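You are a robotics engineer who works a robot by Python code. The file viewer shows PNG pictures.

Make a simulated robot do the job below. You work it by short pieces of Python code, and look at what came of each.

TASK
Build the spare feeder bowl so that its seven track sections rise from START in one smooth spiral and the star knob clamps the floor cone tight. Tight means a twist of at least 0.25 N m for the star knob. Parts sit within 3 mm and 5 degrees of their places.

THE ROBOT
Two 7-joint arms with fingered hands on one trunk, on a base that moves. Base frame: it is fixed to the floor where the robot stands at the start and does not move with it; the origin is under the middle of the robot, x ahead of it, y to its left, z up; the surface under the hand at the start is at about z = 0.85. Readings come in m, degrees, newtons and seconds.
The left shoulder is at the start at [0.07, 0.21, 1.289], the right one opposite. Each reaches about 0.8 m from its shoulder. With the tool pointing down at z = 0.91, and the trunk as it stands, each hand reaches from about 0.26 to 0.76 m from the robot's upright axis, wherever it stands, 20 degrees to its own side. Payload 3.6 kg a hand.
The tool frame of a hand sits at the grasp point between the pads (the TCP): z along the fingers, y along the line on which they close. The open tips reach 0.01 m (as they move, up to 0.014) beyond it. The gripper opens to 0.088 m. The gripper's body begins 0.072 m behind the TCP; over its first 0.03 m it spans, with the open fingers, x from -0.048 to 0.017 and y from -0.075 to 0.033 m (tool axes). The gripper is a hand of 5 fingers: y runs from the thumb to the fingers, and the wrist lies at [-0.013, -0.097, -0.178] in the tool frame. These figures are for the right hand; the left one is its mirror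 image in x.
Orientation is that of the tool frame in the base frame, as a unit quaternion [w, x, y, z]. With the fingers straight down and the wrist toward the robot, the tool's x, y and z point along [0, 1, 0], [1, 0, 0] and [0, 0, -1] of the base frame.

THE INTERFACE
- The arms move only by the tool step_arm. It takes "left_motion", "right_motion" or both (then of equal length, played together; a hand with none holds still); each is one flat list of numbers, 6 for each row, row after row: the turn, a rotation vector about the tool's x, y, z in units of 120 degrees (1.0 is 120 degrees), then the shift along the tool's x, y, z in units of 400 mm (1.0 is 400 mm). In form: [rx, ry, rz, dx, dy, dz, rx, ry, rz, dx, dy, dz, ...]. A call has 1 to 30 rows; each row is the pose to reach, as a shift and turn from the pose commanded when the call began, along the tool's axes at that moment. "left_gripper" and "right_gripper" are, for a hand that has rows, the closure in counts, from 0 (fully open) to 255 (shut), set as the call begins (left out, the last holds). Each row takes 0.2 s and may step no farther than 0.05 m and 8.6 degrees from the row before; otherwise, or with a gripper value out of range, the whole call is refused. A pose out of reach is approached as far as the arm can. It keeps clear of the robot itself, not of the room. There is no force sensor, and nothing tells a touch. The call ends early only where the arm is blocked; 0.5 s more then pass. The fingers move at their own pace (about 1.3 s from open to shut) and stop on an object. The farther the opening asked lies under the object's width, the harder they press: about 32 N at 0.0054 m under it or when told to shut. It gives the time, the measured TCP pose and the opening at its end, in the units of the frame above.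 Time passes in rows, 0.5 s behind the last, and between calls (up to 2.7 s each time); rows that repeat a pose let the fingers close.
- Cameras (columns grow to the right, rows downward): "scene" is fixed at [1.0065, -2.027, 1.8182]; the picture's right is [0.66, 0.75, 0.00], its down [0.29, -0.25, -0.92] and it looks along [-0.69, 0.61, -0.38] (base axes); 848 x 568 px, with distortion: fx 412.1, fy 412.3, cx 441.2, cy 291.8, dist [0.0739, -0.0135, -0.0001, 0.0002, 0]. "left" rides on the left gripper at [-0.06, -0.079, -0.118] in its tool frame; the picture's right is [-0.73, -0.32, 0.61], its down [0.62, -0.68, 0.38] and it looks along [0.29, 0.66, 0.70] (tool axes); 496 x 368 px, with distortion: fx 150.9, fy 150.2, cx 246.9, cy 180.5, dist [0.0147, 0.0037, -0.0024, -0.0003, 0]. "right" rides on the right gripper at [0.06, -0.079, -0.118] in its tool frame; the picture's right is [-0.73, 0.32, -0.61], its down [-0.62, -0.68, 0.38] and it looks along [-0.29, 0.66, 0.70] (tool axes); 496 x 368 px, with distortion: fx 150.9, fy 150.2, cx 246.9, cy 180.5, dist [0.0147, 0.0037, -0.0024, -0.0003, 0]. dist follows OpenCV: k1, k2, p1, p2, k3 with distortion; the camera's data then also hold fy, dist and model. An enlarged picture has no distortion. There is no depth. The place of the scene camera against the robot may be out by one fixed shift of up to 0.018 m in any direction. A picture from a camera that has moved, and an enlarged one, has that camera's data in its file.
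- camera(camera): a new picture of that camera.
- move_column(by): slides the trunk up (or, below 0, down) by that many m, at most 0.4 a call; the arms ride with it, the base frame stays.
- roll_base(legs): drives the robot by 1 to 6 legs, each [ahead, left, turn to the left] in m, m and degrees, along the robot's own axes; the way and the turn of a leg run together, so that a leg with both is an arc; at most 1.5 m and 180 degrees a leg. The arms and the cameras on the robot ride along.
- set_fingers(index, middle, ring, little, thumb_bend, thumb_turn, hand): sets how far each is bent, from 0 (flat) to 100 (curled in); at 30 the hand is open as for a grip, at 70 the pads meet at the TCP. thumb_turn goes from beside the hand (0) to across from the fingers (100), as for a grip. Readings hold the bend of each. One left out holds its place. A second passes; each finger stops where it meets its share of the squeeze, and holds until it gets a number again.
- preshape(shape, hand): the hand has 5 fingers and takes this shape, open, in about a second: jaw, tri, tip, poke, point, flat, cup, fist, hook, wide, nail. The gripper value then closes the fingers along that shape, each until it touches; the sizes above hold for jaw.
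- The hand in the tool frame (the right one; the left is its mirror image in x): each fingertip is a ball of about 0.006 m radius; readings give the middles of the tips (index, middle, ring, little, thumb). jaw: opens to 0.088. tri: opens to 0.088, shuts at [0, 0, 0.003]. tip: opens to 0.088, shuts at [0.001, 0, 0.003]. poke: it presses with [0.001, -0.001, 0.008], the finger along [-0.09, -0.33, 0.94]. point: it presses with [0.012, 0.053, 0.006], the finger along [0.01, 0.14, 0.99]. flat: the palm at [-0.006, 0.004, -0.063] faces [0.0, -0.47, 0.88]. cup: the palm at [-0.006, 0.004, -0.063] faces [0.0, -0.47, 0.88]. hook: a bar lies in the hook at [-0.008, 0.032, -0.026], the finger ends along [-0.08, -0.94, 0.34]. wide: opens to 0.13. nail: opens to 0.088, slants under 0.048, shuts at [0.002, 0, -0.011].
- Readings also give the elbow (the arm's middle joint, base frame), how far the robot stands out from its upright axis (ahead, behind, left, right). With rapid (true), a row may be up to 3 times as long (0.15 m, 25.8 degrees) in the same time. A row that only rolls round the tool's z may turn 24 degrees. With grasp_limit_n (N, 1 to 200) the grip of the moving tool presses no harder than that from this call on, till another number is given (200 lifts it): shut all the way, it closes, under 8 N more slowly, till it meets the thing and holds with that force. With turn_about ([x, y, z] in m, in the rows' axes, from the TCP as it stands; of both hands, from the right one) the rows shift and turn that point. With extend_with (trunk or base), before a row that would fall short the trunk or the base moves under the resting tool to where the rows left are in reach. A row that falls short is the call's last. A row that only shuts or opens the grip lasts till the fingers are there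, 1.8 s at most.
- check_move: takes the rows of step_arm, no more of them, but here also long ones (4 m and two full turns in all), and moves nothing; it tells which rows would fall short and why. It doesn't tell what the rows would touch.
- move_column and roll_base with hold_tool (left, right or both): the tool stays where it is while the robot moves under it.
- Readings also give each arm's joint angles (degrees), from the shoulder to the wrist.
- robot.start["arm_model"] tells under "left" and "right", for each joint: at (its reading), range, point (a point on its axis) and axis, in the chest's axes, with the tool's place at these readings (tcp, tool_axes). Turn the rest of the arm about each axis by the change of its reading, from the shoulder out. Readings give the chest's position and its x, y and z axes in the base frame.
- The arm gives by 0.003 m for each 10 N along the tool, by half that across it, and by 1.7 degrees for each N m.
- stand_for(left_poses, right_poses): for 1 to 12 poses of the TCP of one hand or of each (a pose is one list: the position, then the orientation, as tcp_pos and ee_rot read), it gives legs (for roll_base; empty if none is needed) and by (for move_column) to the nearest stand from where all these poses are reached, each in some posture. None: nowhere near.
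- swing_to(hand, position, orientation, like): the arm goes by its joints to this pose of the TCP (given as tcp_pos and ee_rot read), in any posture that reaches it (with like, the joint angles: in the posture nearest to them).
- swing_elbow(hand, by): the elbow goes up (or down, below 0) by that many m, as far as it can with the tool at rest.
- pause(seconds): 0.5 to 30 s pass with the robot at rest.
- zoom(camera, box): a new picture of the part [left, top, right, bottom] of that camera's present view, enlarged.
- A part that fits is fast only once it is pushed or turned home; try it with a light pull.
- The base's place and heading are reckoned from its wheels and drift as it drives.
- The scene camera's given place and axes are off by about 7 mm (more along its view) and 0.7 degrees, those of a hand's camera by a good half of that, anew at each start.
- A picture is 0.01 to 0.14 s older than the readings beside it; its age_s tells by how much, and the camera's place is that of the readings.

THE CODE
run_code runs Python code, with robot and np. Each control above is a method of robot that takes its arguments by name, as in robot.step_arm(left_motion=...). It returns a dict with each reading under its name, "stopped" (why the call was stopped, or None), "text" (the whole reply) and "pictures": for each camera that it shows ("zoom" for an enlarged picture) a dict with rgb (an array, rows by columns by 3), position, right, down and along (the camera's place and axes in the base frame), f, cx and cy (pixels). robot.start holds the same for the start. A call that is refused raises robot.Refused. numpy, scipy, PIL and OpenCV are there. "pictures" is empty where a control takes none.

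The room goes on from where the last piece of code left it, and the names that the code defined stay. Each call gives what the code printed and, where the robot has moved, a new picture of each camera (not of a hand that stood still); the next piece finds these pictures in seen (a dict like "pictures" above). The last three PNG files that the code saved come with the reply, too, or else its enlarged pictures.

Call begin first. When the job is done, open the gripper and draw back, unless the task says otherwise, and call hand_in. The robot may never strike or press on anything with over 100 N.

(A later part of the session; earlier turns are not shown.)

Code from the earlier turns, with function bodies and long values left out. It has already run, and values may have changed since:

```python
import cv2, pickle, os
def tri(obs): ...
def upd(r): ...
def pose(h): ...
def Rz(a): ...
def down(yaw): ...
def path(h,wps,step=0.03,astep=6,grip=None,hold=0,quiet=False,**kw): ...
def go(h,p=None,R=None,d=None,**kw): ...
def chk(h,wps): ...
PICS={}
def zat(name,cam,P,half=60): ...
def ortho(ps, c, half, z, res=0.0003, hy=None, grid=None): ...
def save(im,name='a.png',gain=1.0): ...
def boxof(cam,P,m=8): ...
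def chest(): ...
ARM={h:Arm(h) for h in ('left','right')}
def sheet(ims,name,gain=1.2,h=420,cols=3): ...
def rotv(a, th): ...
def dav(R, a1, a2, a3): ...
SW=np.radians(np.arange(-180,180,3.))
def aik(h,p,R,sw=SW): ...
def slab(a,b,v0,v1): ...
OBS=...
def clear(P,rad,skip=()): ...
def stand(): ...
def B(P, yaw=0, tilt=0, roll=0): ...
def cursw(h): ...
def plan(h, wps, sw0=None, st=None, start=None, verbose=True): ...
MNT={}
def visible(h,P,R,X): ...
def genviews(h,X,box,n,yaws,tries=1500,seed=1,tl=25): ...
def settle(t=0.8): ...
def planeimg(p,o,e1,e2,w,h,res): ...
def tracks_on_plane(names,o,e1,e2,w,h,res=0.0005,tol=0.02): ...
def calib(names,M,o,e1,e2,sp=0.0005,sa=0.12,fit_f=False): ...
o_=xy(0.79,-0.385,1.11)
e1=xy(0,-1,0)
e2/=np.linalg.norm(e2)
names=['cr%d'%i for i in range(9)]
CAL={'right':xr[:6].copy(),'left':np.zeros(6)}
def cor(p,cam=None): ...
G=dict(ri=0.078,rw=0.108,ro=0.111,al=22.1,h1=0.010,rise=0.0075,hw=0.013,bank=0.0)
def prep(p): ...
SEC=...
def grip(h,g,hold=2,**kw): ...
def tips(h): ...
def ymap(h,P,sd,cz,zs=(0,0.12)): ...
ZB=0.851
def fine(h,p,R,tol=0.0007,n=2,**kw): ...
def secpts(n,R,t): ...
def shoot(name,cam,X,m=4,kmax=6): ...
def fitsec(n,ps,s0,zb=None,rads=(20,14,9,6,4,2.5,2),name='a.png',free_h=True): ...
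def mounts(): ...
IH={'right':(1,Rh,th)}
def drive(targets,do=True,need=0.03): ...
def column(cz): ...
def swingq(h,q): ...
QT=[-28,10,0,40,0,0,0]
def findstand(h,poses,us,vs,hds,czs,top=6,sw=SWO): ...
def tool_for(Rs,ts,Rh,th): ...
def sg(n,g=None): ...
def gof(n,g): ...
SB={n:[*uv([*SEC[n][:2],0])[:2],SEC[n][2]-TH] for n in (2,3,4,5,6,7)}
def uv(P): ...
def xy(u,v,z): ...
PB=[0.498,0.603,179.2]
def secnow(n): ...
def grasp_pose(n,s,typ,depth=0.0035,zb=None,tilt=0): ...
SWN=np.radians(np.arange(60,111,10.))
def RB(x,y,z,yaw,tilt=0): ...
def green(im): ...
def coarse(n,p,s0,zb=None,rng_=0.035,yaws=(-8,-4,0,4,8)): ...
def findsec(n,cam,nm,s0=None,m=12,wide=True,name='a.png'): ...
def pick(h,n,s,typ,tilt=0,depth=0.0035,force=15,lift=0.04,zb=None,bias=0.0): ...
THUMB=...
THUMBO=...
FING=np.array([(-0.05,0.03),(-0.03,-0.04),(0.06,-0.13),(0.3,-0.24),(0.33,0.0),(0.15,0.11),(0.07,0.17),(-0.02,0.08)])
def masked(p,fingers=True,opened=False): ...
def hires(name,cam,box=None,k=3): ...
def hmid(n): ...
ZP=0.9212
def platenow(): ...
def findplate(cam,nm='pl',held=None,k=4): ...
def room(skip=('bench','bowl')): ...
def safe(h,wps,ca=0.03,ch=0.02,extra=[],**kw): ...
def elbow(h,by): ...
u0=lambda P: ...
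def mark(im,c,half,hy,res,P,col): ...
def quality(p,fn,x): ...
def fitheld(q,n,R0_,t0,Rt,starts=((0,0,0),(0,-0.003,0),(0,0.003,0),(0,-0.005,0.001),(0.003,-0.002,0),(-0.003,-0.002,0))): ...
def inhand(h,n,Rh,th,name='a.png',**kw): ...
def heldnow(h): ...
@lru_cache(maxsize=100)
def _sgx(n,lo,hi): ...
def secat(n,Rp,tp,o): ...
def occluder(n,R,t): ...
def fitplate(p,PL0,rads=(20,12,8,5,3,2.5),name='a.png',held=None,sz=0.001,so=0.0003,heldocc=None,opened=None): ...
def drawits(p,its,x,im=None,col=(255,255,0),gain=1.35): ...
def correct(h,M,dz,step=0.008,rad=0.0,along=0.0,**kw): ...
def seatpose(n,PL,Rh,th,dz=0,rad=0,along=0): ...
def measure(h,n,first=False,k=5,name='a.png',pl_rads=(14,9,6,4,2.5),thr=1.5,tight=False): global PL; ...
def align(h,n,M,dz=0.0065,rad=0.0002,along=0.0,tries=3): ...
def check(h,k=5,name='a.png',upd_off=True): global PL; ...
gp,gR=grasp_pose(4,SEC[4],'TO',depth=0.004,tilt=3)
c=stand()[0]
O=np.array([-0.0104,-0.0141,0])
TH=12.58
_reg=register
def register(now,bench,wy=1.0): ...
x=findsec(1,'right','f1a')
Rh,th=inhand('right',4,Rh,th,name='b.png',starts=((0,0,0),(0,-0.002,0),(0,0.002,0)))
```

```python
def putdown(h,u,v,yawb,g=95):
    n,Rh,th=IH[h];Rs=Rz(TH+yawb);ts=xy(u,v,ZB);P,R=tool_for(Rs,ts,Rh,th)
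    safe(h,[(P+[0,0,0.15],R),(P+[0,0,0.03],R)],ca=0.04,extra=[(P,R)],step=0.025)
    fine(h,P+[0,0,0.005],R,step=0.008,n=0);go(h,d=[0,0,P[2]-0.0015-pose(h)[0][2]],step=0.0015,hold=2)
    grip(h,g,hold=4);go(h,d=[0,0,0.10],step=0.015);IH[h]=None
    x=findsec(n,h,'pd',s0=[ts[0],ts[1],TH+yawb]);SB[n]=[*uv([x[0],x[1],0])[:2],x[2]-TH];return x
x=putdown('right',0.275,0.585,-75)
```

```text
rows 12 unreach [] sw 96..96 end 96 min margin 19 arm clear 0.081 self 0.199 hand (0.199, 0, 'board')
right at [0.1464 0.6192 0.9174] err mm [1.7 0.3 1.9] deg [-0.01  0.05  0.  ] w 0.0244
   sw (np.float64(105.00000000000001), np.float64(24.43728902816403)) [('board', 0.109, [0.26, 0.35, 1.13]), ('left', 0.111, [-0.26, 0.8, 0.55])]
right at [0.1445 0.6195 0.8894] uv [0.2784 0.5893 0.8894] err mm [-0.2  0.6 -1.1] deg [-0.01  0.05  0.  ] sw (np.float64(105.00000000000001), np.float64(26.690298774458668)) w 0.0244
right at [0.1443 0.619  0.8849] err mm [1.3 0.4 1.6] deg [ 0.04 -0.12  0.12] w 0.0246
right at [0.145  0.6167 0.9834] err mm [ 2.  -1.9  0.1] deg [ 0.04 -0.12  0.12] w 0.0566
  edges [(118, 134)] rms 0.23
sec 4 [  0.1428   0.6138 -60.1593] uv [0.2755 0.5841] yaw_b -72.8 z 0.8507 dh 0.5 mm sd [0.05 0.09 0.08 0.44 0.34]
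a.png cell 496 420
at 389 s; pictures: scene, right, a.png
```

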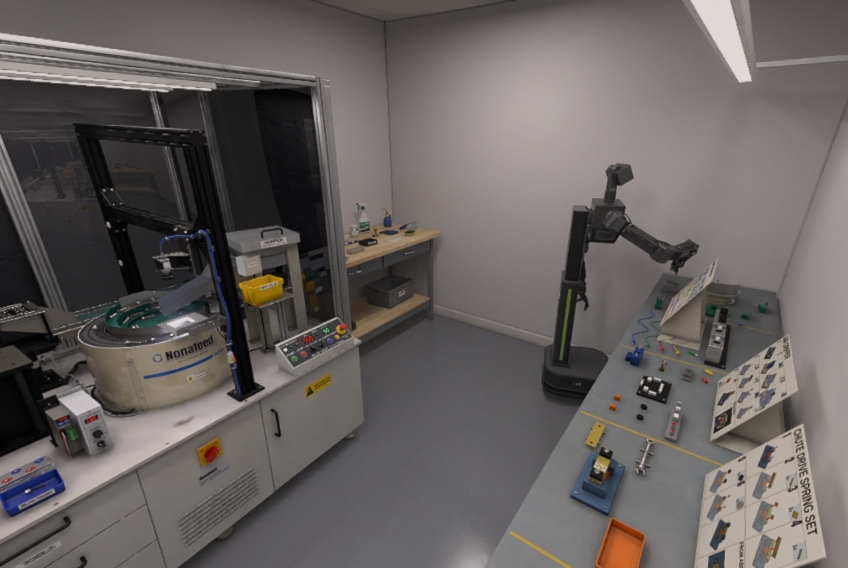

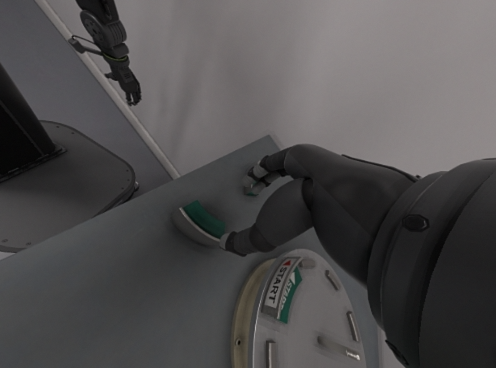

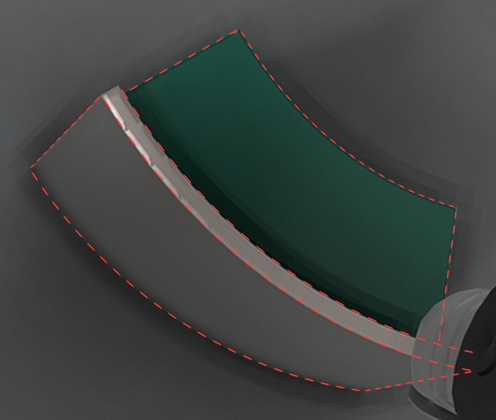

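```python
safe('right',[RB(0.44,-0.15,1.09,40,0)],ca=0.05)
c=stand()[0];drive([(-0.44,0.18,c[2]),(-0.44,0.18,-15)])
swingq('right',QT)
c,Rc=chest();s=aik('left',np.array([0.40,0.28,-0.20]),down(-10),np.radians([75.]));print(s['q'],s['m'])
swingq('left',s['q'][0]);upd(robot.preshape(shape='tri',hand='left'));print(cursw('left'))
```

```text
rows 7 unreach [] sw 102..105 end 102 min margin 14 arm clear 0.118 self 0.187 hand (0.198, 0, 'board')
right at [0.1706 0.5237 1.0919] err mm [ 1.9 -0.5  1.9] deg [ 0.13  0.1  -0.13] w 0.0566
   sw (np.float64(99.0), np.float64(14.516000516933872)) [('left', 0.111, [-0.26, 0.8, 0.55]), ('support', 0.177, [0.21, 0.23, 1.25])]
legs [[-0.345, -0.201, 0.0], [0.0, 0.0, -34.623]] least room (0.107, 'bowl', [0.28, 0.49, 1.07], [-0.18, 0.48, 19.62])
stand [ -0.44    0.179 -15.177] 1.302
right [-27.6, 10.5, -1.0, 39.5, -8.2, 0.0, 9.4] [-0.483  -0.2616  0.5319] [0.267, 0.267, 0.363, 0.365]
[[ -10.411   101.7819   -0.1754  139.8893 -122.0057   49.1404 -123.391 ]] [4.1107]
left [-11.2, 101.5, 0.8, 140.6, -122.8, 50.0, -122.4] [-0.0549  0.3248  1.1023] [0.466, 0.267, 0.585, 0.364]
(np.float64(75.0), np.float64(4.190512012483367))
at 407 s; pictures: scene, right, left
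```

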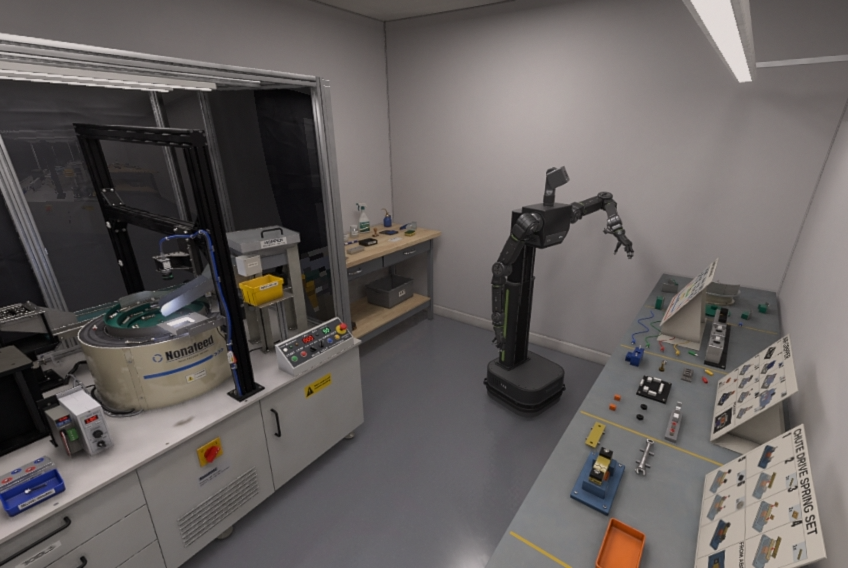

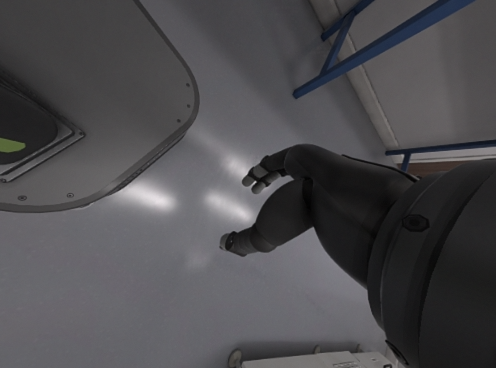

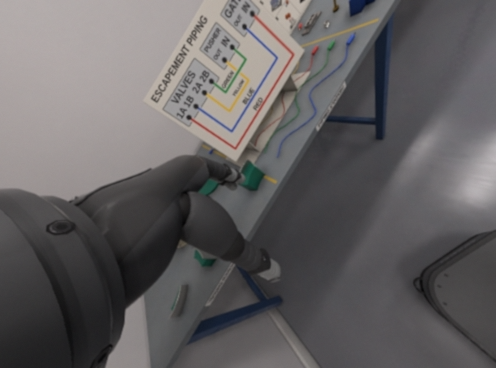

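```python
def aik(h,p,R,sw=SW):
    A=ARM[h]
    W=p+R@A.wt;d=np.linalg.norm(W-A.S)
    if d>A.d4[0] or d<A.d4[-1]: return None
    q4=np.interp(-d,-A.d4,A.q4);R4=rotv(A.ax[3],np.radians(q4-A.at[3]))[0];W0=R4@(A.W-A.pt[3])+A.pt[3]
    n0=(W0-A.S)/np.linalg.norm(W0-A.S);e0=A.pt[3]-A.S;e0=e0-n0*(e0@n0);e0/=np.linalg.norm(e0);F0=np.stack([n0,e0,np.cross(n0,e0)],1)
    n=(W-A.S)/d;up=np.array([0,0,1.])-n*n[2];up/=np.linalg.norm(up);sd=np.cross(n,up)*(-1 if h=='left' else 1)
    e=np.cos(sw)[:,None]*up+np.sin(sw)[:,None]*sd;F=np.stack([np.tile(n,(len(sw),1)),e,np.cross(n,e)],2)
    Rs=F@F0.T;El=Rs@(A.pt[3]-A.S)+A.S
    Rw=np.transpose(Rs@R4,(0,2,1))@(R@A.R.T)
    best=np.full(len(sw),-999.);Q=np.zeros((len(sw),7));mid=A.rng.mean(1)
    for s3 in dav(Rs,*A.ax[:3]):
        for w3 in dav(Rw,*A.ax[4:]):
            q=np.c_[np.degrees(s3),np.full(len(sw),q4-A.at[3]),np.degrees(w3)]+A.at;q=(q-mid+180)%360-180+mid
            m=np.minimum(q-A.rng[:,0],A.rng[:,1]-q).min(1)-500*(q[:,5]>0);k=m>best;best[k]=m[k];Q[k]=q[k]
    return dict(q=Q,m=best,E=El,W=W,S=A.S,sw=np.degrees(sw))
s=aik('left',np.array([0.44,0.30,-0.20]),down(-10),np.radians([75.,85,95]));print(s['q'],s['m'])
swingq('left',s['q'][1]);print(cursw('left'))
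```

```text
[[ -27.0039  102.4971   16.5849  130.2554   63.45    -46.3538   49.2743]
 [ 118.0656   85.0064 -124.1652  130.2554   63.1029  -54.628    43.881 ]
 [  30.2773   82.4748  -32.0742  130.2554   61.9151  -62.8442   38.8842]] [13.7446 13.7446 13.7446]
left [105.4, 85.6, -110.5, 130.8, 63.0, -56.4, 43.5] [-0.0138  0.3436  1.1034] [0.506, 0.267, 0.582, 0.364]
(np.float64(87.0), np.float64(13.767709958624408))
at 411 s; pictures: scene, left
```

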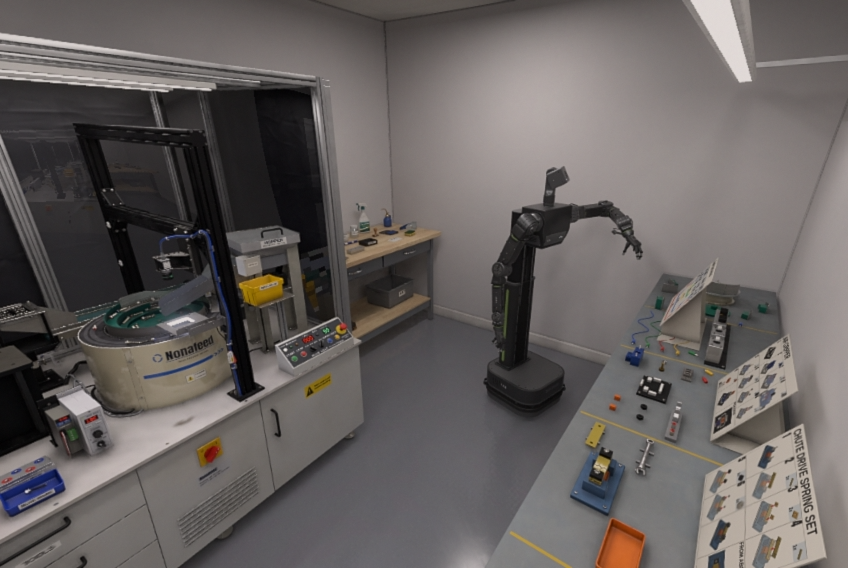

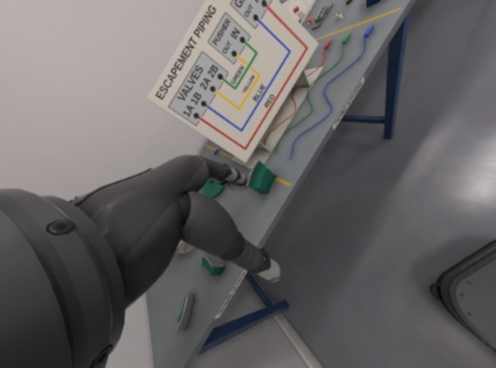

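```python
c=stand()[0];drive([(-0.27,0.05,c[2])])
XE=np.array([xy(0.345,0.22,0.97),xy(0.345,0.0,0.97),xy(0.45,0.22,1.15),xy(0.45,0.0,1.15),xy(0.40,0.1,1.06)])
CV=genviews('left',XE,([0.12,-0.05,1.03],[0.36,0.42,1.25]),10,(-70,50),5000,tl=25)
o=plan('left',CV);print(chk('left',CV))
```

```text
legs [[0.199, -0.083, 0.0]] least room (0.098, 'board', [0.23, 0.22, 1.08], [-0.27, 0.05, -15.18])
stand [ -0.271   0.051 -15.777] 1.302
451 [([0.29, 0.18, 1.04], [3.0, -24.0, -9.0]), ([0.31, 0.12, 1.24], [-6.0, -10.0, -3.0]), ([0.2, 0.24, 1.23], [-21.0, 18.0, -18.0]), ([0.13, 0.39, 1.07], [-6.0, 4.0, -23.0]), ([0.31, 0.41, 1.03], [-26.0, -17.0, -5.0]), ([0.35, 0.29, 1.15], [-37.0, -17.0, 23.0]), ([0.34, 0.41, 1.23], [-1.0, -17.0, -21.0]), ([0.31, 0.16, 1.17], [43.0, 23.0, -24.0]), ([0.34, 0.01, 1.25], [-55.0, 4.0, 14.0]), ([0.22, 0.39, 1.08], [-61.0, 22.0, 13.0])]
rows 85 unreach [] sw 66..87 end 75 min margin 12 arm clear 0.229 self 0.179 hand (0.072, 8, 'board')
every row is in reach
left fingertips at the last pose, as now bent (base frame): [[0.157, 0.378, 1.053], [0.169, 0.386, 1.055], [0.149, 0.413, 1.123], [0.155, 0.417, 1.13], [0.101, 0.45, 1.092]]
at 415 s; pictures: scene, right, left
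```

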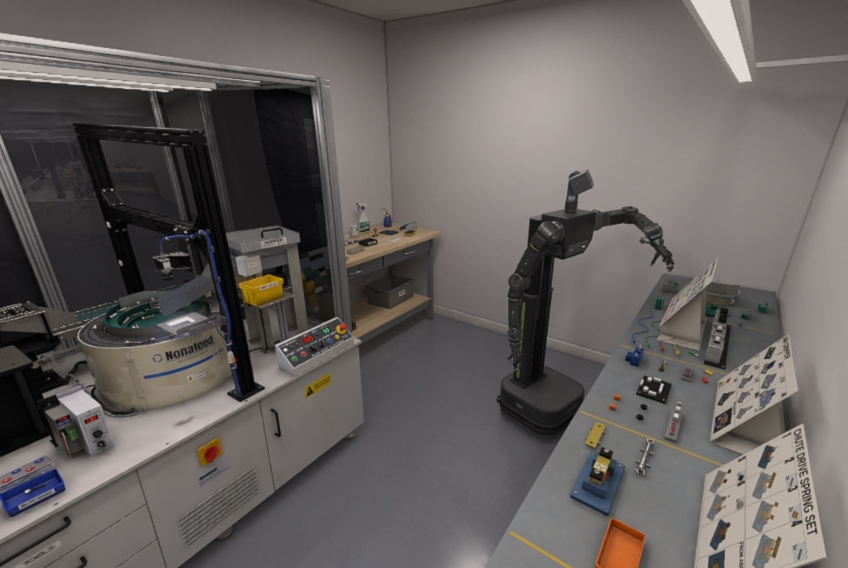

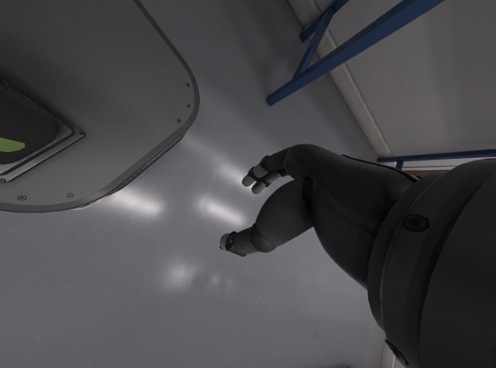

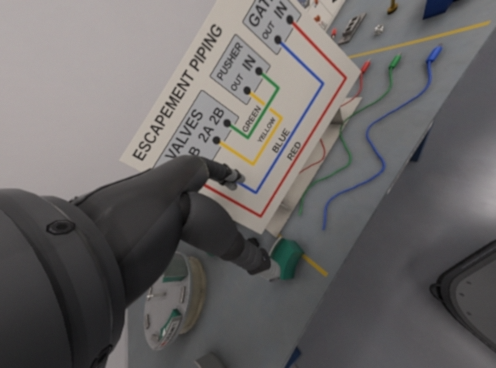

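```python
p=cor(hires('reg','left',[250,200,350,300],4));s=coarse(7,p,secnow(7));print(uv([*s[:2],0]),SB[7])
assert np.linalg.norm(uv([*s[:2],0])[:2]-SB[7][:2])<0.025
XB=np.array([xy(0.32,0.27,0.925),xy(0.32,-0.15,0.925),xy(0.47,0.27,1.19),xy(0.47,-0.15,1.19)])
for i,w in enumerate(CV):
    path('left',[w],quiet=True);settle()
    g=np.array([xy(0.32+0.15*a,0.27-0.42*b,0.925+0.265*a) for a in np.linspace(0,1,6) for b in np.linspace(0,1,8)]);g=g[visible('left',*pose('left'),g)]
    p=hires('cl%d'%i,'left',boxof('left',g,5),3);print(i,cursw('left'),room()[0][:2])
o_=xy(0.472,0.27,1.19);e1=xy(0,-1,0)-O;e2=xy(0.32-0.472,0,0.925-1.19)-O;e2/=np.linalg.norm(e2);names=['cl%d'%i for i in range(10)]
sheet([planeimg(PICS[n],o_,e1,e2,0.42,0.31,0.0012)[0] for n in names],'a.png',cols=4)
M_=tracks_on_plane(names,o_,e1,e2,0.42,0.31,tol=0.025);xl=calib(names,M_,o_,e1,e2,sp=0.0007)
```

```text
[0.2465 0.2879 0.    ] [np.float64(0.27207843438822654), np.float64(0.2898124521913463), np.float64(6.515524873076455)]
Traceback (most recent call last):
  File "code99", line 3, in <module>
    assert np.linalg.norm(uv([*s[:2],0])[:2]-SB[7][:2])<0.025
           ^^^^^^^^^^^^^^^^^^^^^^^^^^^^^^^^^^^^^^^^^^^^^^^^^^
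AssertionError
at 415 s; pictures: 871_zoom.png, 872_zoom.png
```

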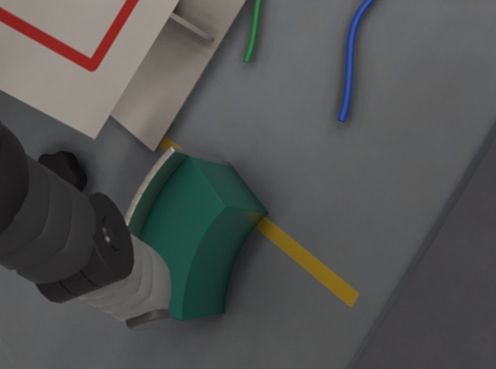

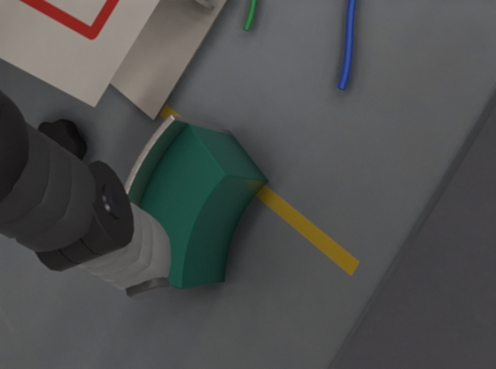

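```python
def coarse(n,p,s0,zb=None,rng_=0.035,yaws=(-8,-4,0,4,8)):
    zb=ZB if zb is None else zb;res=0.001;half=rng_+0.09;z=zb+hmid(n);m=green(ortho(p,s0,half,z,res)).astype(np.float32)*2-0.7;best=None;c=p['position']
    E=sg(n,gof(n,G))[0]
    for dy in yaws:
        def pr(X):
            W=X@Rz(s0[2]+dy).T+[s0[0],s0[1],zb];q=c+(W-c)*((z-c[2])/(W[:,2]-c[2]))[:,None];return np.round(np.c_[85-(q[:,1]-s0[1])/res,85-(q[:,0]-s0[0])/res]).astype(np.int32)
        T=np.zeros((171,171),np.float32);wf=E['wi']-[0,0,G['hw']];wb=E['wi']*[1,1,0]
        for poly in (np.r_[E['it'],wf[::-1]],np.r_[E['it'],E['ib'][::-1]],np.r_[E['wi'],wf[::-1]],np.array([E['it'][0],E['ib'][0],wb[0],wf[0]]),np.array([E['it'][-1],E['ib'][-1],wb[-1],wf[-1]])): cv2.fillPoly(T,[pr(poly)],1)
        nrm=Rz(s0[2]+dy)@[1,0,0]
        if (c[:2]-np.array(s0[:2]))@nrm[:2]>0.02: cv2.fillPoly(T,[pr(np.r_[E['wi'],E['ob'][::-1]])],0)
        T=T*1.3-0.3*cv2.dilate(T,np.ones((9,9)));s=cv2.matchTemplate(m,T,cv2.TM_CCORR);_,v,_,l=cv2.minMaxLoc(s)
        if best is None or v>best[0]: best=(v,[s0[0]+half-(l[1]+85.5)*res,s0[1]+half-(l[0]+85.5)*res,s0[2]+dy])
    return best[1]
s=coarse(7,p,secnow(7));print(uv([*s[:2],0]));x=fitsec(7,masked(p,True,True),s)
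```

```text
[0.2609 0.2969 0.    ]
  edges [(92, 169)] rms 0.22
sec 7 [ 0.1919  0.3322 18.6629] uv [0.2616 0.2986] yaw_b 6.0 z 0.8506 dh -0.8 mm sd [0.14 0.16 0.2  0.54 0.61]
a.png cell 269 284
at 415 s; pictures: a.png
```

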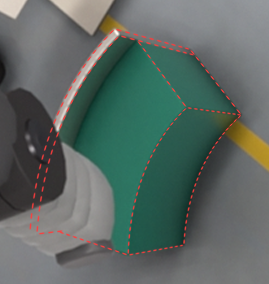

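```python
register(x[:3],SB[7],0.0);o=plan('left',CV);assert min(a[5][0] for a in o)>0.05
for i,w in enumerate(CV):
    path('left',[w],quiet=True);settle()
    g=np.array([xy(0.32+0.15*a,0.27-0.42*b,0.925+0.265*a) for a in np.linspace(0,1,6) for b in np.linspace(0,1,8)]);g=g[visible('left',*pose('left'),g)]
    p=hires('cl%d'%i,'left',boxof('left',g,5),3);print(i,cursw('left'),room()[0][:2])
o_=xy(0.472,0.27,1.19);e1=xy(0,-1,0)-O;e2=xy(0.32-0.472,0,0.925-1.19)-O;e2/=np.linalg.norm(e2);names=['cl%d'%i for i in range(10)]
sheet([planeimg(PICS[n],o_,e1,e2,0.42,0.31,0.0012)[0] for n in names],'a.png',cols=4)
M_=tracks_on_plane(names,o_,e1,e2,0.42,0.31,tol=0.025);xl=calib(names,M_,o_,e1,e2,sp=0.0007)
```

```text
map: O [-0.01   -0.0103  0.    ] TH 12.68 stand [ -0.26    0.043 -15.777]
rows 85 unreach [] sw 66..87 end 75 min margin 12 arm clear 0.219 self 0.179 hand (0.062, 8, 'board')
0 (np.float64(75.0), np.float64(15.208177307476078)) ('board', 0.001)
1 (np.float64(84.0), np.float64(7.370114197233647)) ('support', 0.077)
2 (np.float64(99.0), np.float64(-0.2488668533328564)) ('support', 0.167)
3 (np.float64(99.0), np.float64(17.05243067861221)) ('board', 0.184)
4 (np.float64(81.0), np.float64(10.483573446852603)) ('board', 0.077)
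5 (np.float64(87.0), np.float64(26.753973982774568)) ('support', 0.001)
6 (np.float64(102.0), np.float64(35.0710452724513)) ('board', 0.114)
7 (np.float64(84.0), np.float64(6.807919697277612)) ('support', 0.036)
8 (np.float64(78.0), np.float64(17.96901211557153)) ('board', 0.063)
9 (np.float64(90.0), np.float64(11.865418523441107)) ('board', 0.123)
a.png cell 350 258
pairs 45 rms px 0.17583137688792558 t mm [ 0.2171 -5.8487  1.3299] +- [0.4702 0.4312 0.7996] r deg [0.1438 0.1837 0.1628] +- [0.0619 0.0655 0.0753] f -2.1117670703858821e-10 9.999996223352201e-07
[[-0.51 -0.16 -0.15  0.07  0.    0.02]
 [ 0.26 -0.1  -0.57 -0.02 -0.02 -0.01]
 [-0.4   0.95 -0.63 -0.01  0.07  0.04]
 [ 0.16  0.36  0.18 -0.04 -0.08  0.02]
 [-0.24 -0.34  0.61 -0.1   0.09 -0.03]
 [ 0.18  0.13  0.44  0.05  0.02 -0.02]
 [ 0.05  0.25 -0.11  0.02 -0.07 -0.01]
 [ 0.26 -0.51 -0.09  0.04 -0.03 -0.04]
 [ 0.02  0.2   0.43  0.04  0.03  0.  ]
 [ 0.22 -0.97 -0.09 -0.03  0.01  0.03]]
plane [0.0121 0.0031 0.0066]
at 449 s; pictures: scene, left, a.png
```

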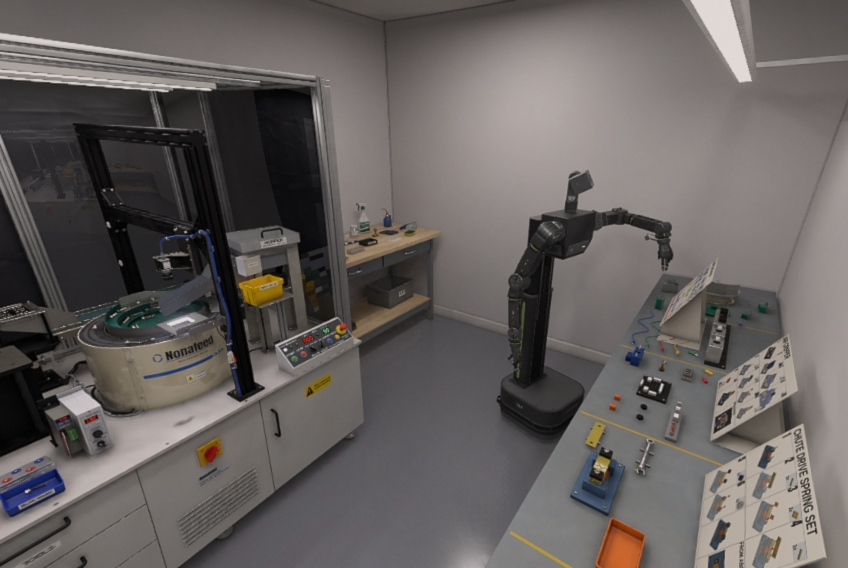

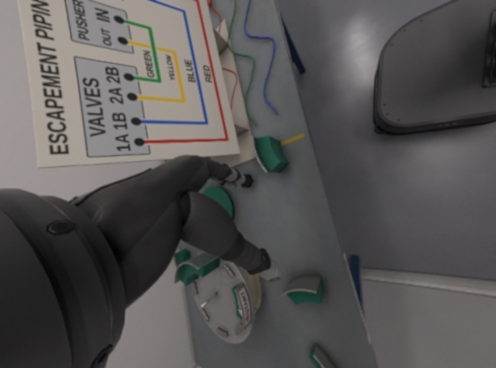

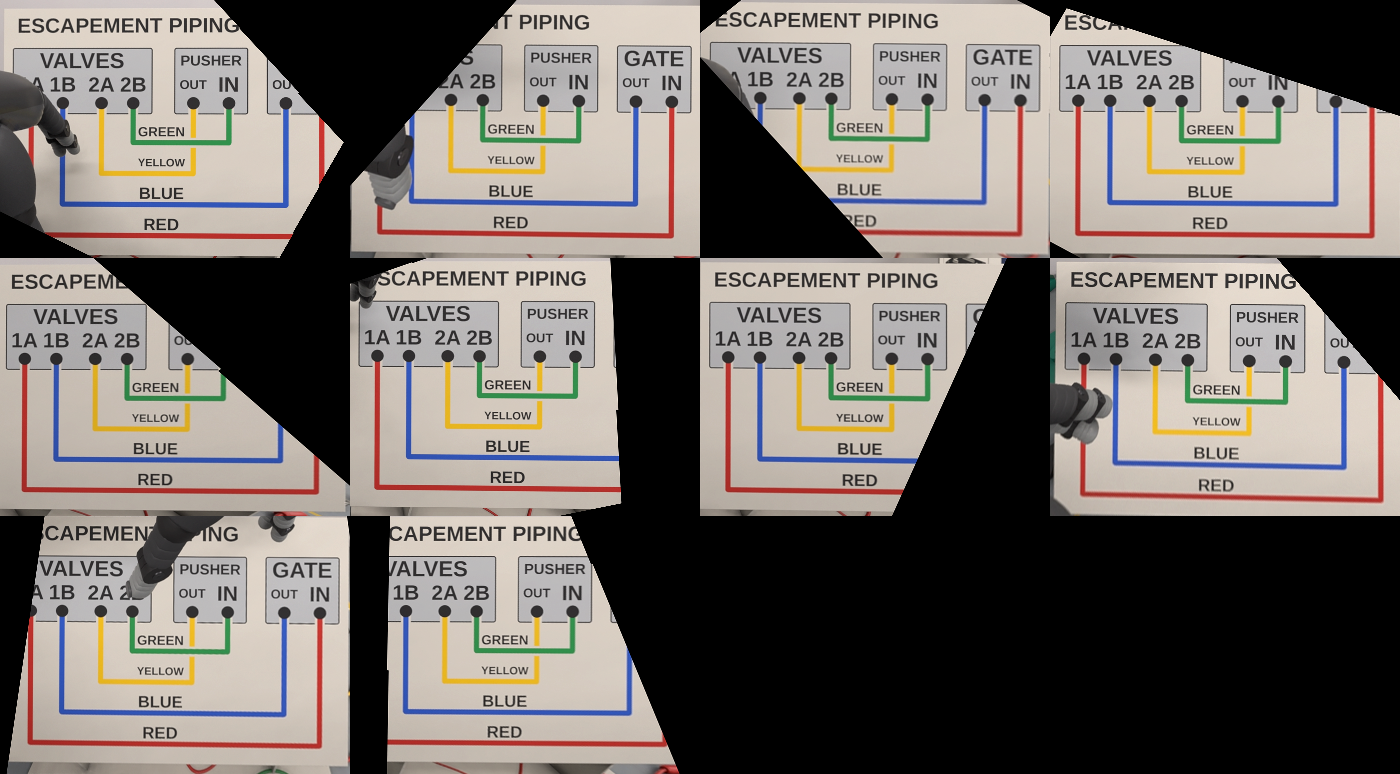

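```python
CAL['left']=xl[:6].copy();mounts();print(MNT['left'][0])
def handclear(h,P,R,skip=('bench','bowl')):
    sx=1 if h=='right' else -1
    H=np.array([[-0.013,-0.097,-0.178,0.045],[-0.013,-0.065,-0.135,0.04],[-0.015,-0.04,-0.10,0.035],[-0.025,0.0,-0.08,0.028],[-0.005,0.0,-0.08,0.028],[0.06,-0.079,-0.118,0.025],[0.05,-0.09,-0.14,0.03],[0.007,0.046,-0.028,0.01],[-0.03,0.032,-0.045,0.012],[0,-0.04,-0.04,0.016],[0.007,0.033,0.002,0.008],[0,-0.035,0.002,0.008],[-0.007,0.046,-0.028,0.01]])
    pts=(H[:,:3]*[sx,1,1])@R.T+P;D=clear(pts,H[:,3],skip);i,j=np.unravel_index(D.argmin(),D.shape)
    return round(float(D.min()),3),int(i),[k for k in OBS if k not in skip][j]
safe('left',[B([0.20,0.37,1.04],0,-5)],ca=0.05,grip=112)
x=findsec(7,'left','f7a');a=shoot('bc1','left',[xy(0.325,0.265,0.925)],m=35)
safe('left',[B([0.26,0.33,1.01],6,-8)],ca=0.05,ch=0.03)
x=findsec(7,'left','f7b',s0=x[:3],wide=False,name='b.png');b=shoot('bc2','left',[xy(0.325,0.265,0.925)],m=35);sheet([a,b],'c.png',1.3)
```

```text
[-0.0593 -0.08   -0.1189]
rows 9 unreach [] sw 84..84 end 84 min margin 11 arm clear 0.263 self 0.239 hand (0.135, 12, 'board')
left at [0.1039 0.3929 1.0384] err mm [-0.1 -1.7 -1.6] deg [-0.45 -0.19 -0.02] w 0.0489
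   sw (np.float64(96.00000000000001), np.float64(11.023538247483145)) [('board', 0.12, [0.2, 0.37, 1.02]), ('sup2', 0.132, [0.2, 0.37, 1.02])]
  edges [(171, 173)] rms 0.29
sec 7 [ 0.1959  0.3268 18.3564] uv [0.2749 0.2837] yaw_b 5.7 z 0.8512 dh -1.0 mm sd [0.14 0.03 0.09 0.3  0.16]
a.png cell 481 495
rows 3 unreach [] sw 99..99 end 99 min margin 13 arm clear 0.238 self 0.231 hand (0.076, 10, 'board')
left at [0.1705 0.3691 1.0085] err mm [-0.8  0.4 -1.5] deg [ 0.03 -0.21  0.08] w 0.0489
   sw (np.float64(78.0), np.float64(7.13081010295366)) [('board', 0.042, [0.26, 0.33, 0.99]), ('sup2', 0.056, [0.26, 0.33, 0.99])]
  edges [(169, 171)] rms 0.28
sec 7 [ 0.1958  0.3267 18.3334] uv [0.2747 0.2836] yaw_b 5.7 z 0.8515 dh -0.5 mm sd [0.06 0.04 0.06 0.23 0.15]
b.png cell 617 551
c.png cell 498 422
at 454 s; pictures: scene, left, a.png, b.png, c.png
```

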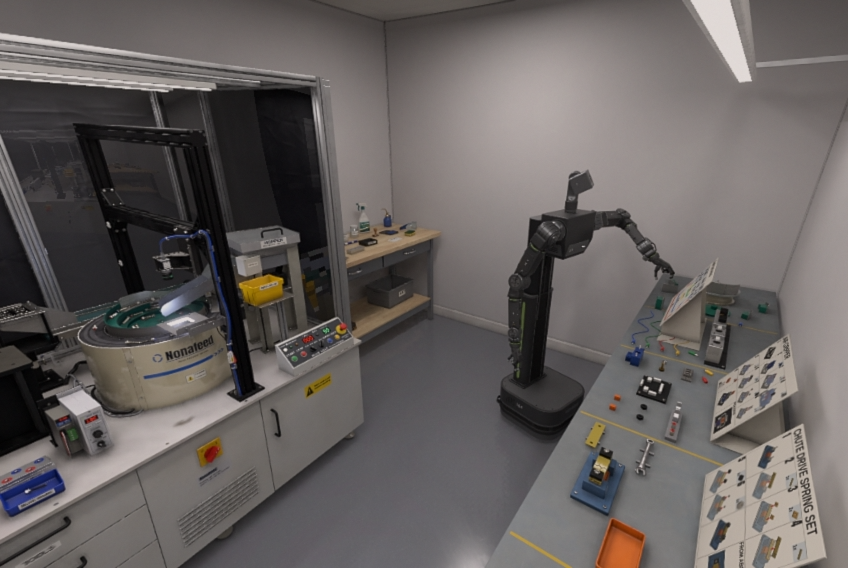

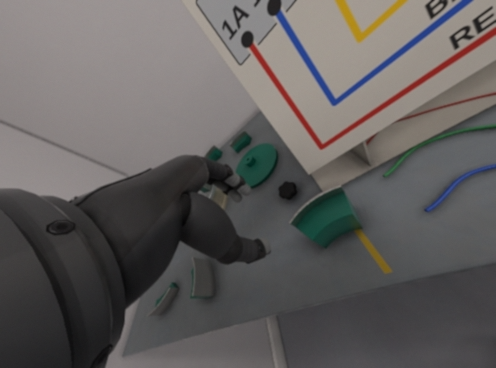

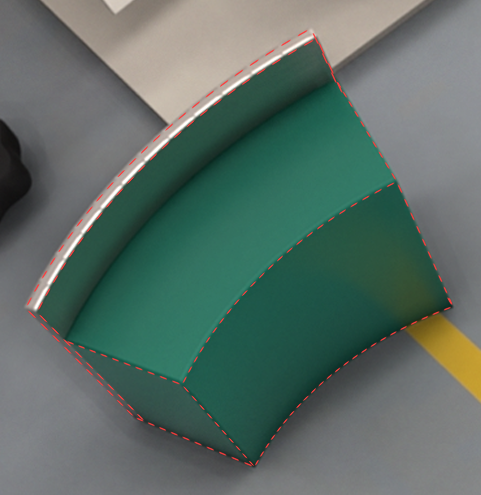

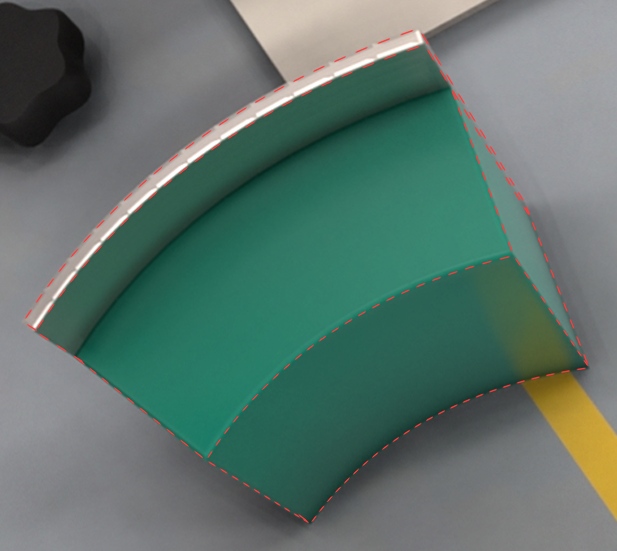

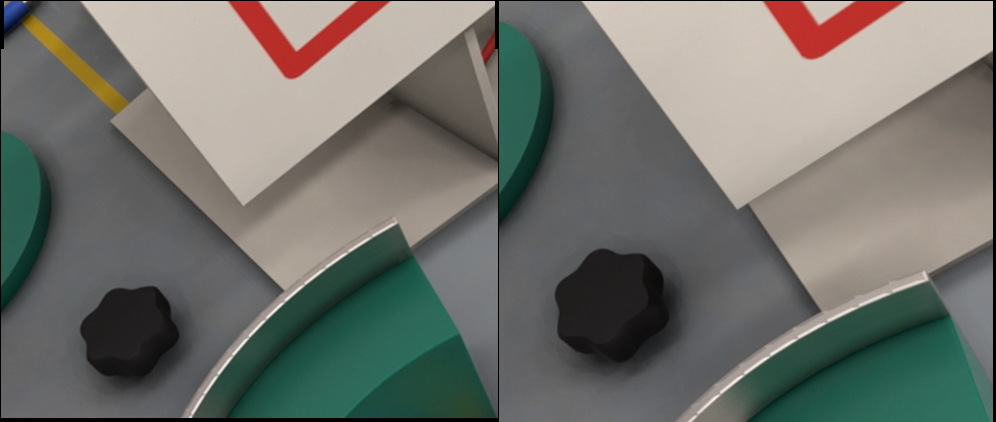

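```python
Xc,e=tri([(a,244,206),(b,240,210)]);print('corner',uv(Xc),e)
SEC[7]=list(x[:3]);gp,gR=grasp_pose(7,SEC[7],'FO',tilt=-6,depth=0.004)
for q in ([-0.007,0.046,-0.028],[-0.007,0.030,0.003],[-0.007,0.032,-0.062]): print(uv(gp+gR@q))
print(handclear('left',uv(gp),Rz(-TH)@gR))
```

```text
corner [0.326  0.2663 0.9261] [8.068441333813598e-05, 8.068441333814784e-05]
[0.3171 0.2808 0.9391]
[0.3045 0.2796 0.9066]
[0.2998 0.2791 0.9715]
(0.002, 7, 'board')
at 454 s; pictures: none, as the robot has not moved
```

```python
OBS['board']=slab((0.329,0.925),(0.48,1.19),-0.153,0.267)
gp,gR=grasp_pose(7,SEC[7],'FO',tilt=-6,depth=0.003)
safe('left',[(gp+[0,0,0.045],gR)],ca=0.05,ch=0.004,extra=[(gp,gR)],step=0.015,grip=118)
fine('left',gp+[0,0,0.03],gR,step=0.008,n=1);fine('left',gp,gR,step=0.006,n=1,tol=0.001);print(tips('left'))
z=zat('side','scene',pose('left')[0]+[0,0,0.01],36);save(z,'b.png',1.6)
p=shoot('ihraw','left',secpts(7,Rz(SEC[7][2]),[*SEC[7][:2],ZB]),m=20);q=masked(p,True);im=np.clip(p['rgb']*1.5,0,255).astype(np.uint8);im[...,0]=np.where(q['mask']==0,np.minimum(im[...,0].astype(int)+50,255),im[...,0]);save(im,'a.png')
```

```text
rows 5 unreach [] sw 78..78 end 78 min margin 20 arm clear 0.164 self 0.227 hand (0.01, 7, 'board')
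left at [0.1948 0.3234 0.9516] err mm [-0.2 -3.  -0.8] deg [-0.24 -0.44 -0.09] w 0.0475
   sw (np.float64(69.0), np.float64(24.873135056784292)) [('board', -0.003, [0.28, 0.28, 0.93]), ('sup2', 0.004, [0.28, 0.28, 0.93])]
left at [0.1945 0.3287 0.9357] uv [0.2739 0.2859 0.9357] err mm [-0.5  2.3 -1.7] deg [0.15 0.69 0.01] sw (np.float64(66.0), np.float64(22.652115258442763)) w 0.0475
left at [0.1958 0.3266 0.9076] uv [0.2747 0.2835 0.9076] err mm [0.8 0.2 0.2] deg [ 0.01  0.09 -0.07] sw (np.float64(63.0), np.float64(23.493937705571)) w 0.0475
[[ -6.3  29.2   4.2]
 [  7.4  29.7   3.4]
 [ 20.7  -6.2 -46.5]
 [ 30.6  -7.6 -51.8]
 [  0.  -29.9   3.2]]
at 462 s; pictures: scene, left, b.png, a.png
```

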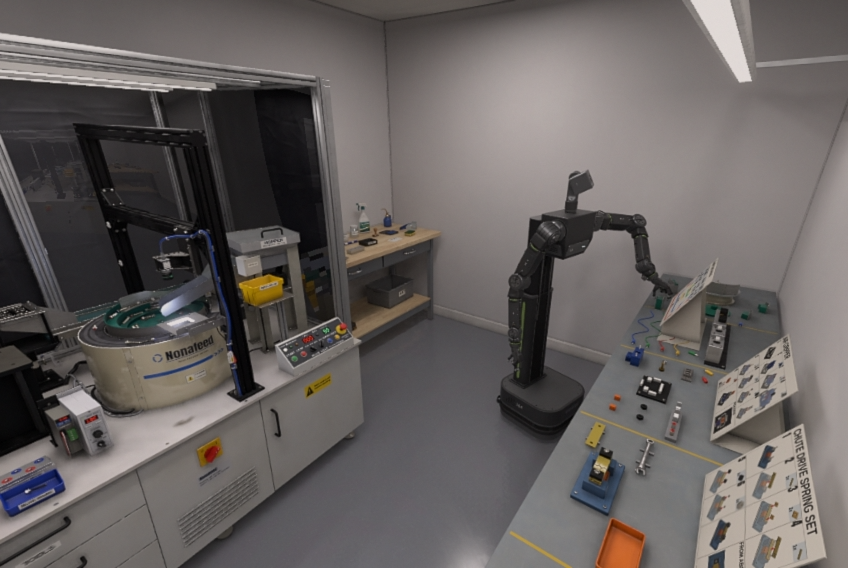

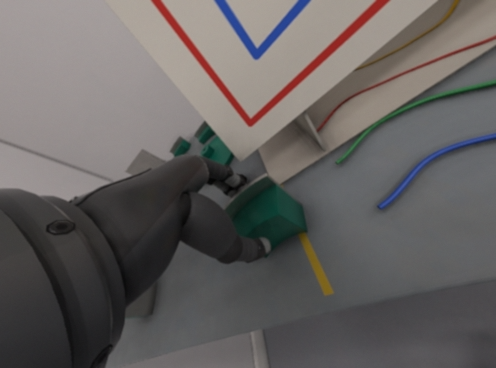

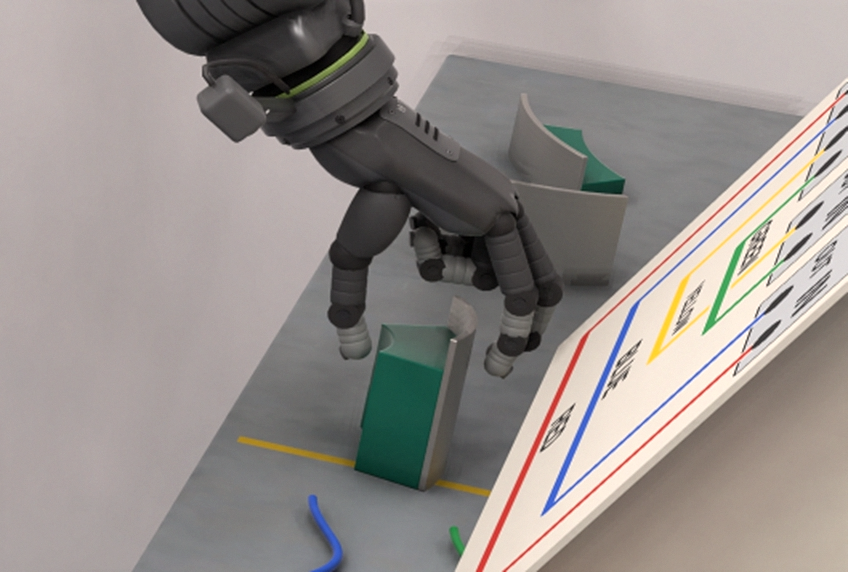

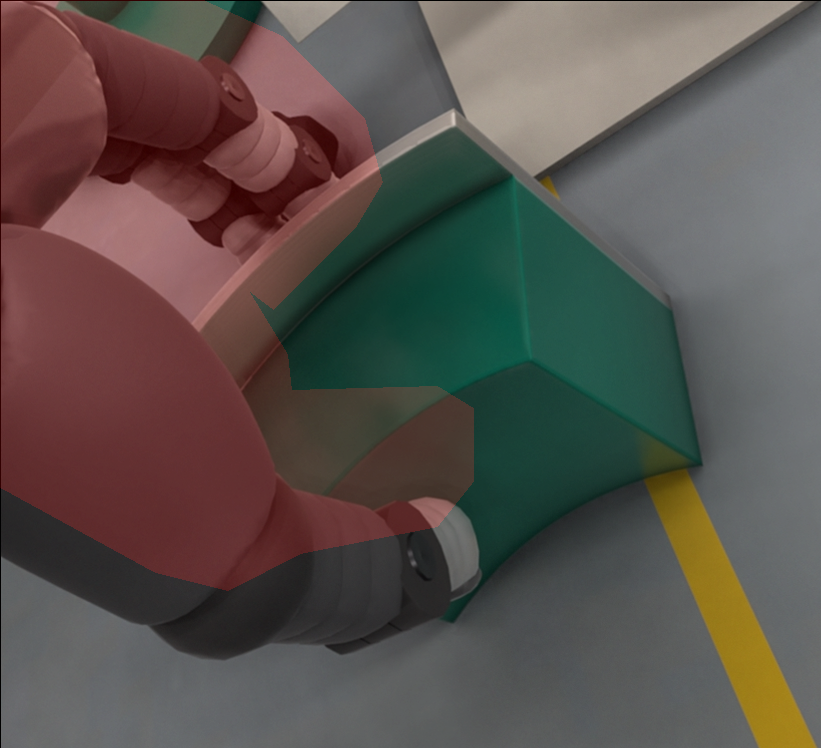

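```python
go('left',d=[0,0,-0.002],hold=1);P,R=pose('left')
r=grip('left',255,hold=3,grasp_limit_n=18);print(r['left_grip_width'],tips('left'))
Rh,th=R.T@Rz(SEC[7][2]),R.T@(np.array([*SEC[7][:2],ZB])-P)
go('left',d=[0,0,0.03],step=0.008);go('left',d=xy(-0.03,0.02,0.05)-O,step=0.015);settle()
p=shoot('ihraw','left',secpts(7,pose('left')[1]@Rh,pose('left')[0]+pose('left')[1]@th),m=30)
im=np.clip(p['rgb']*1.7,0,255).astype(np.uint8)
for gx in np.arange(-0.6,0.7,0.1):
    for gy in np.arange(-0.4,0.8,0.1):
        q=(int(gx*p['f']+p['cx']),int(gy*p['f']+p['cy']));cv2.drawMarker(im,q,(255,255,0),cv2.MARKER_CROSS,6,1);cv2.putText(im,'%.1f,%.1f'%(gx,gy),(q[0]+3,q[1]-3),0,0.33,(255,255,0),1)
save(im,'a.png')
```

```text
left at [0.1964 0.3259 0.9049] err mm [ 1.4 -1.7 -0.3] deg [-0.29 -0.18 -0.26] w 0.0475
0.0245 [[ -7.   19.2   3. ]
 [  7.   19.3   2.8]
 [ 21.1  -6.3 -51.1]
 [ 29.9  -7.5 -57.3]
 [ -0.8 -21.4   2.7]]
left at [0.1941 0.3267 0.934 ] err mm [-0.9 -0.9 -1.2] deg [-0.29 -0.18 -0.26] w 0.0239
left at [0.1615 0.3397 0.9839] err mm [ 0.2 -0.8 -1.3] deg [-0.28 -0.18 -0.42] w 0.0238
at 468 s; pictures: scene, left, a.png
```

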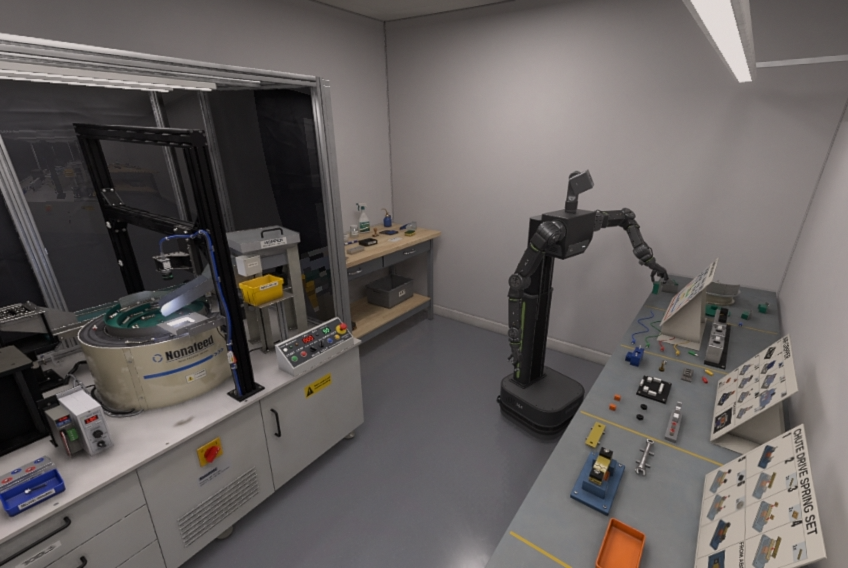

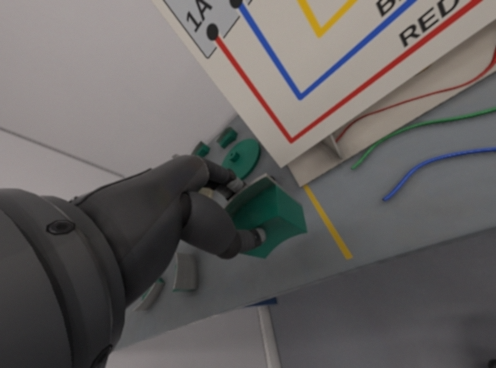

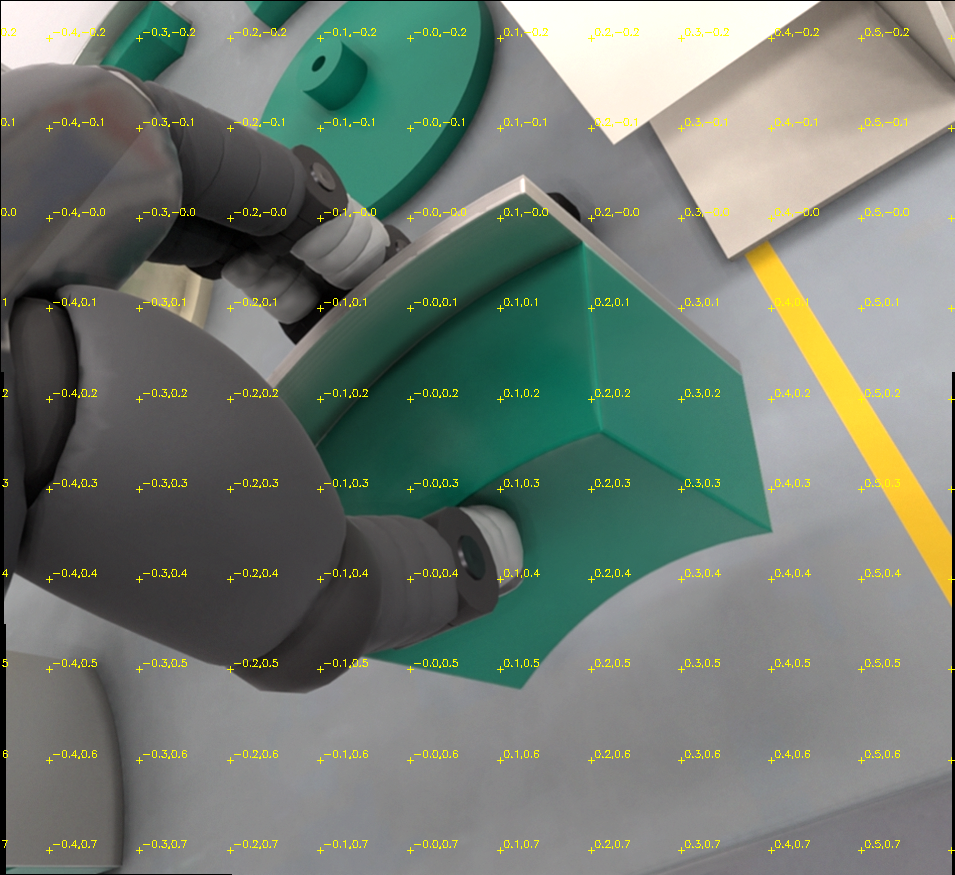

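```python
POLY={'right':(THUMB,FING,THUMBO),'left':(np.array([(0.135,0.35),(0.11,0.305),(0.05,0.305),(-0.06,0.315),(-0.09,0.25),(-0.14,0.17),(-0.22,0.105),(-0.26,0.07),(-0.24,-0.02),(-0.27,-0.15),(-0.35,-0.19),(-0.8,-0.12),(-1.3,0.0),(-2,0),(-2,1.4),(-0.85,1.4),(-0.78,0.8),(-0.44,0.42),(-0.19,0.53),(-0.11,0.54),(-0.04,0.50),(0.1,0.45),(0.135,0.40)]),
 np.array([(0.02,0.03),(-0.03,-0.02),(-0.11,-0.095),(-0.28,-0.17),(-0.33,0.08),(-0.13,0.15)]),np.array([(0.15,0.42),(0.1,0.38),(-0.06,0.36),(-0.2,0.5),(-0.15,0.64),(0.05,0.66),(0.25,0.72),(0.26,0.58)]))}
def masked(p,fingers=True,opened=False):
    q={k:v for k,v in p.items() if k!='mask'};prep(p);q['_f']=p['_f'];m=np.ones(p['rgb'].shape[:2],np.uint8);T,F,TO_=POLY[p['cam']]
    for poly in [T]+([F] if fingers else [])+([TO_] if opened else []): cv2.fillPoly(m,[np.round(poly*p['f']+[p['cx'],p['cy']]).astype(np.int32)],0)
    q['mask']=m;return q
Rh,th=inhand('left',7,Rh,th);IH['left']=(7,Rh,th)
PBv=[*PB[:2],ZP,PB[2]]
P7=[seatpose(7,PBv,Rh,th,dz) for dz in (0,0.05,0.10)]
findstand('left',P7,(-0.15,-0.08,0,0.07),np.arange(0.2,0.46,0.05),range(-60,1,15),(1.22,1.3,1.38),10,SWN)
```

```text
quality 74
in hand t mm [ 0.2 -5.7 52.6] shift [-0.8  0.1 -1. ] turn (tool xyz) [-0.76 -0.07  0.17] section tilt 0.72
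   (0.081, 0.0, 0.45, -45, 1.3, [60, 60, 60], 0.15)
   (0.075, 0.0, 0.4, -30, 1.38, [60, 70, 60], 0.17)
   (0.071, 0.07, 0.35, -15, 1.3, [70, 60, 60], 0.13)
   (0.071, 0.07, 0.4, -30, 1.38, [60, 60, 60], 0.1)
   (0.069, -0.08, 0.45, -45, 1.38, [60, 60, 60], 0.16)
   (0.069, 0.07, 0.4, 0, 1.38, [70, 70, 70], 0.06)
   (0.067, 0.0, 0.4, -30, 1.3, [60, 60, 60], 0.17)
   (0.067, 0.0, 0.45, -30, 1.3, [70, 60, 60], 0.17)
   (0.067, 0.0, 0.45, -15, 1.38, [70, 70, 70], 0.2)
   (0.066, 0.0, 0.45, -45, 1.38, [80, 60, 60], 0.15)
at 469 s; pictures: scene, a.png
```

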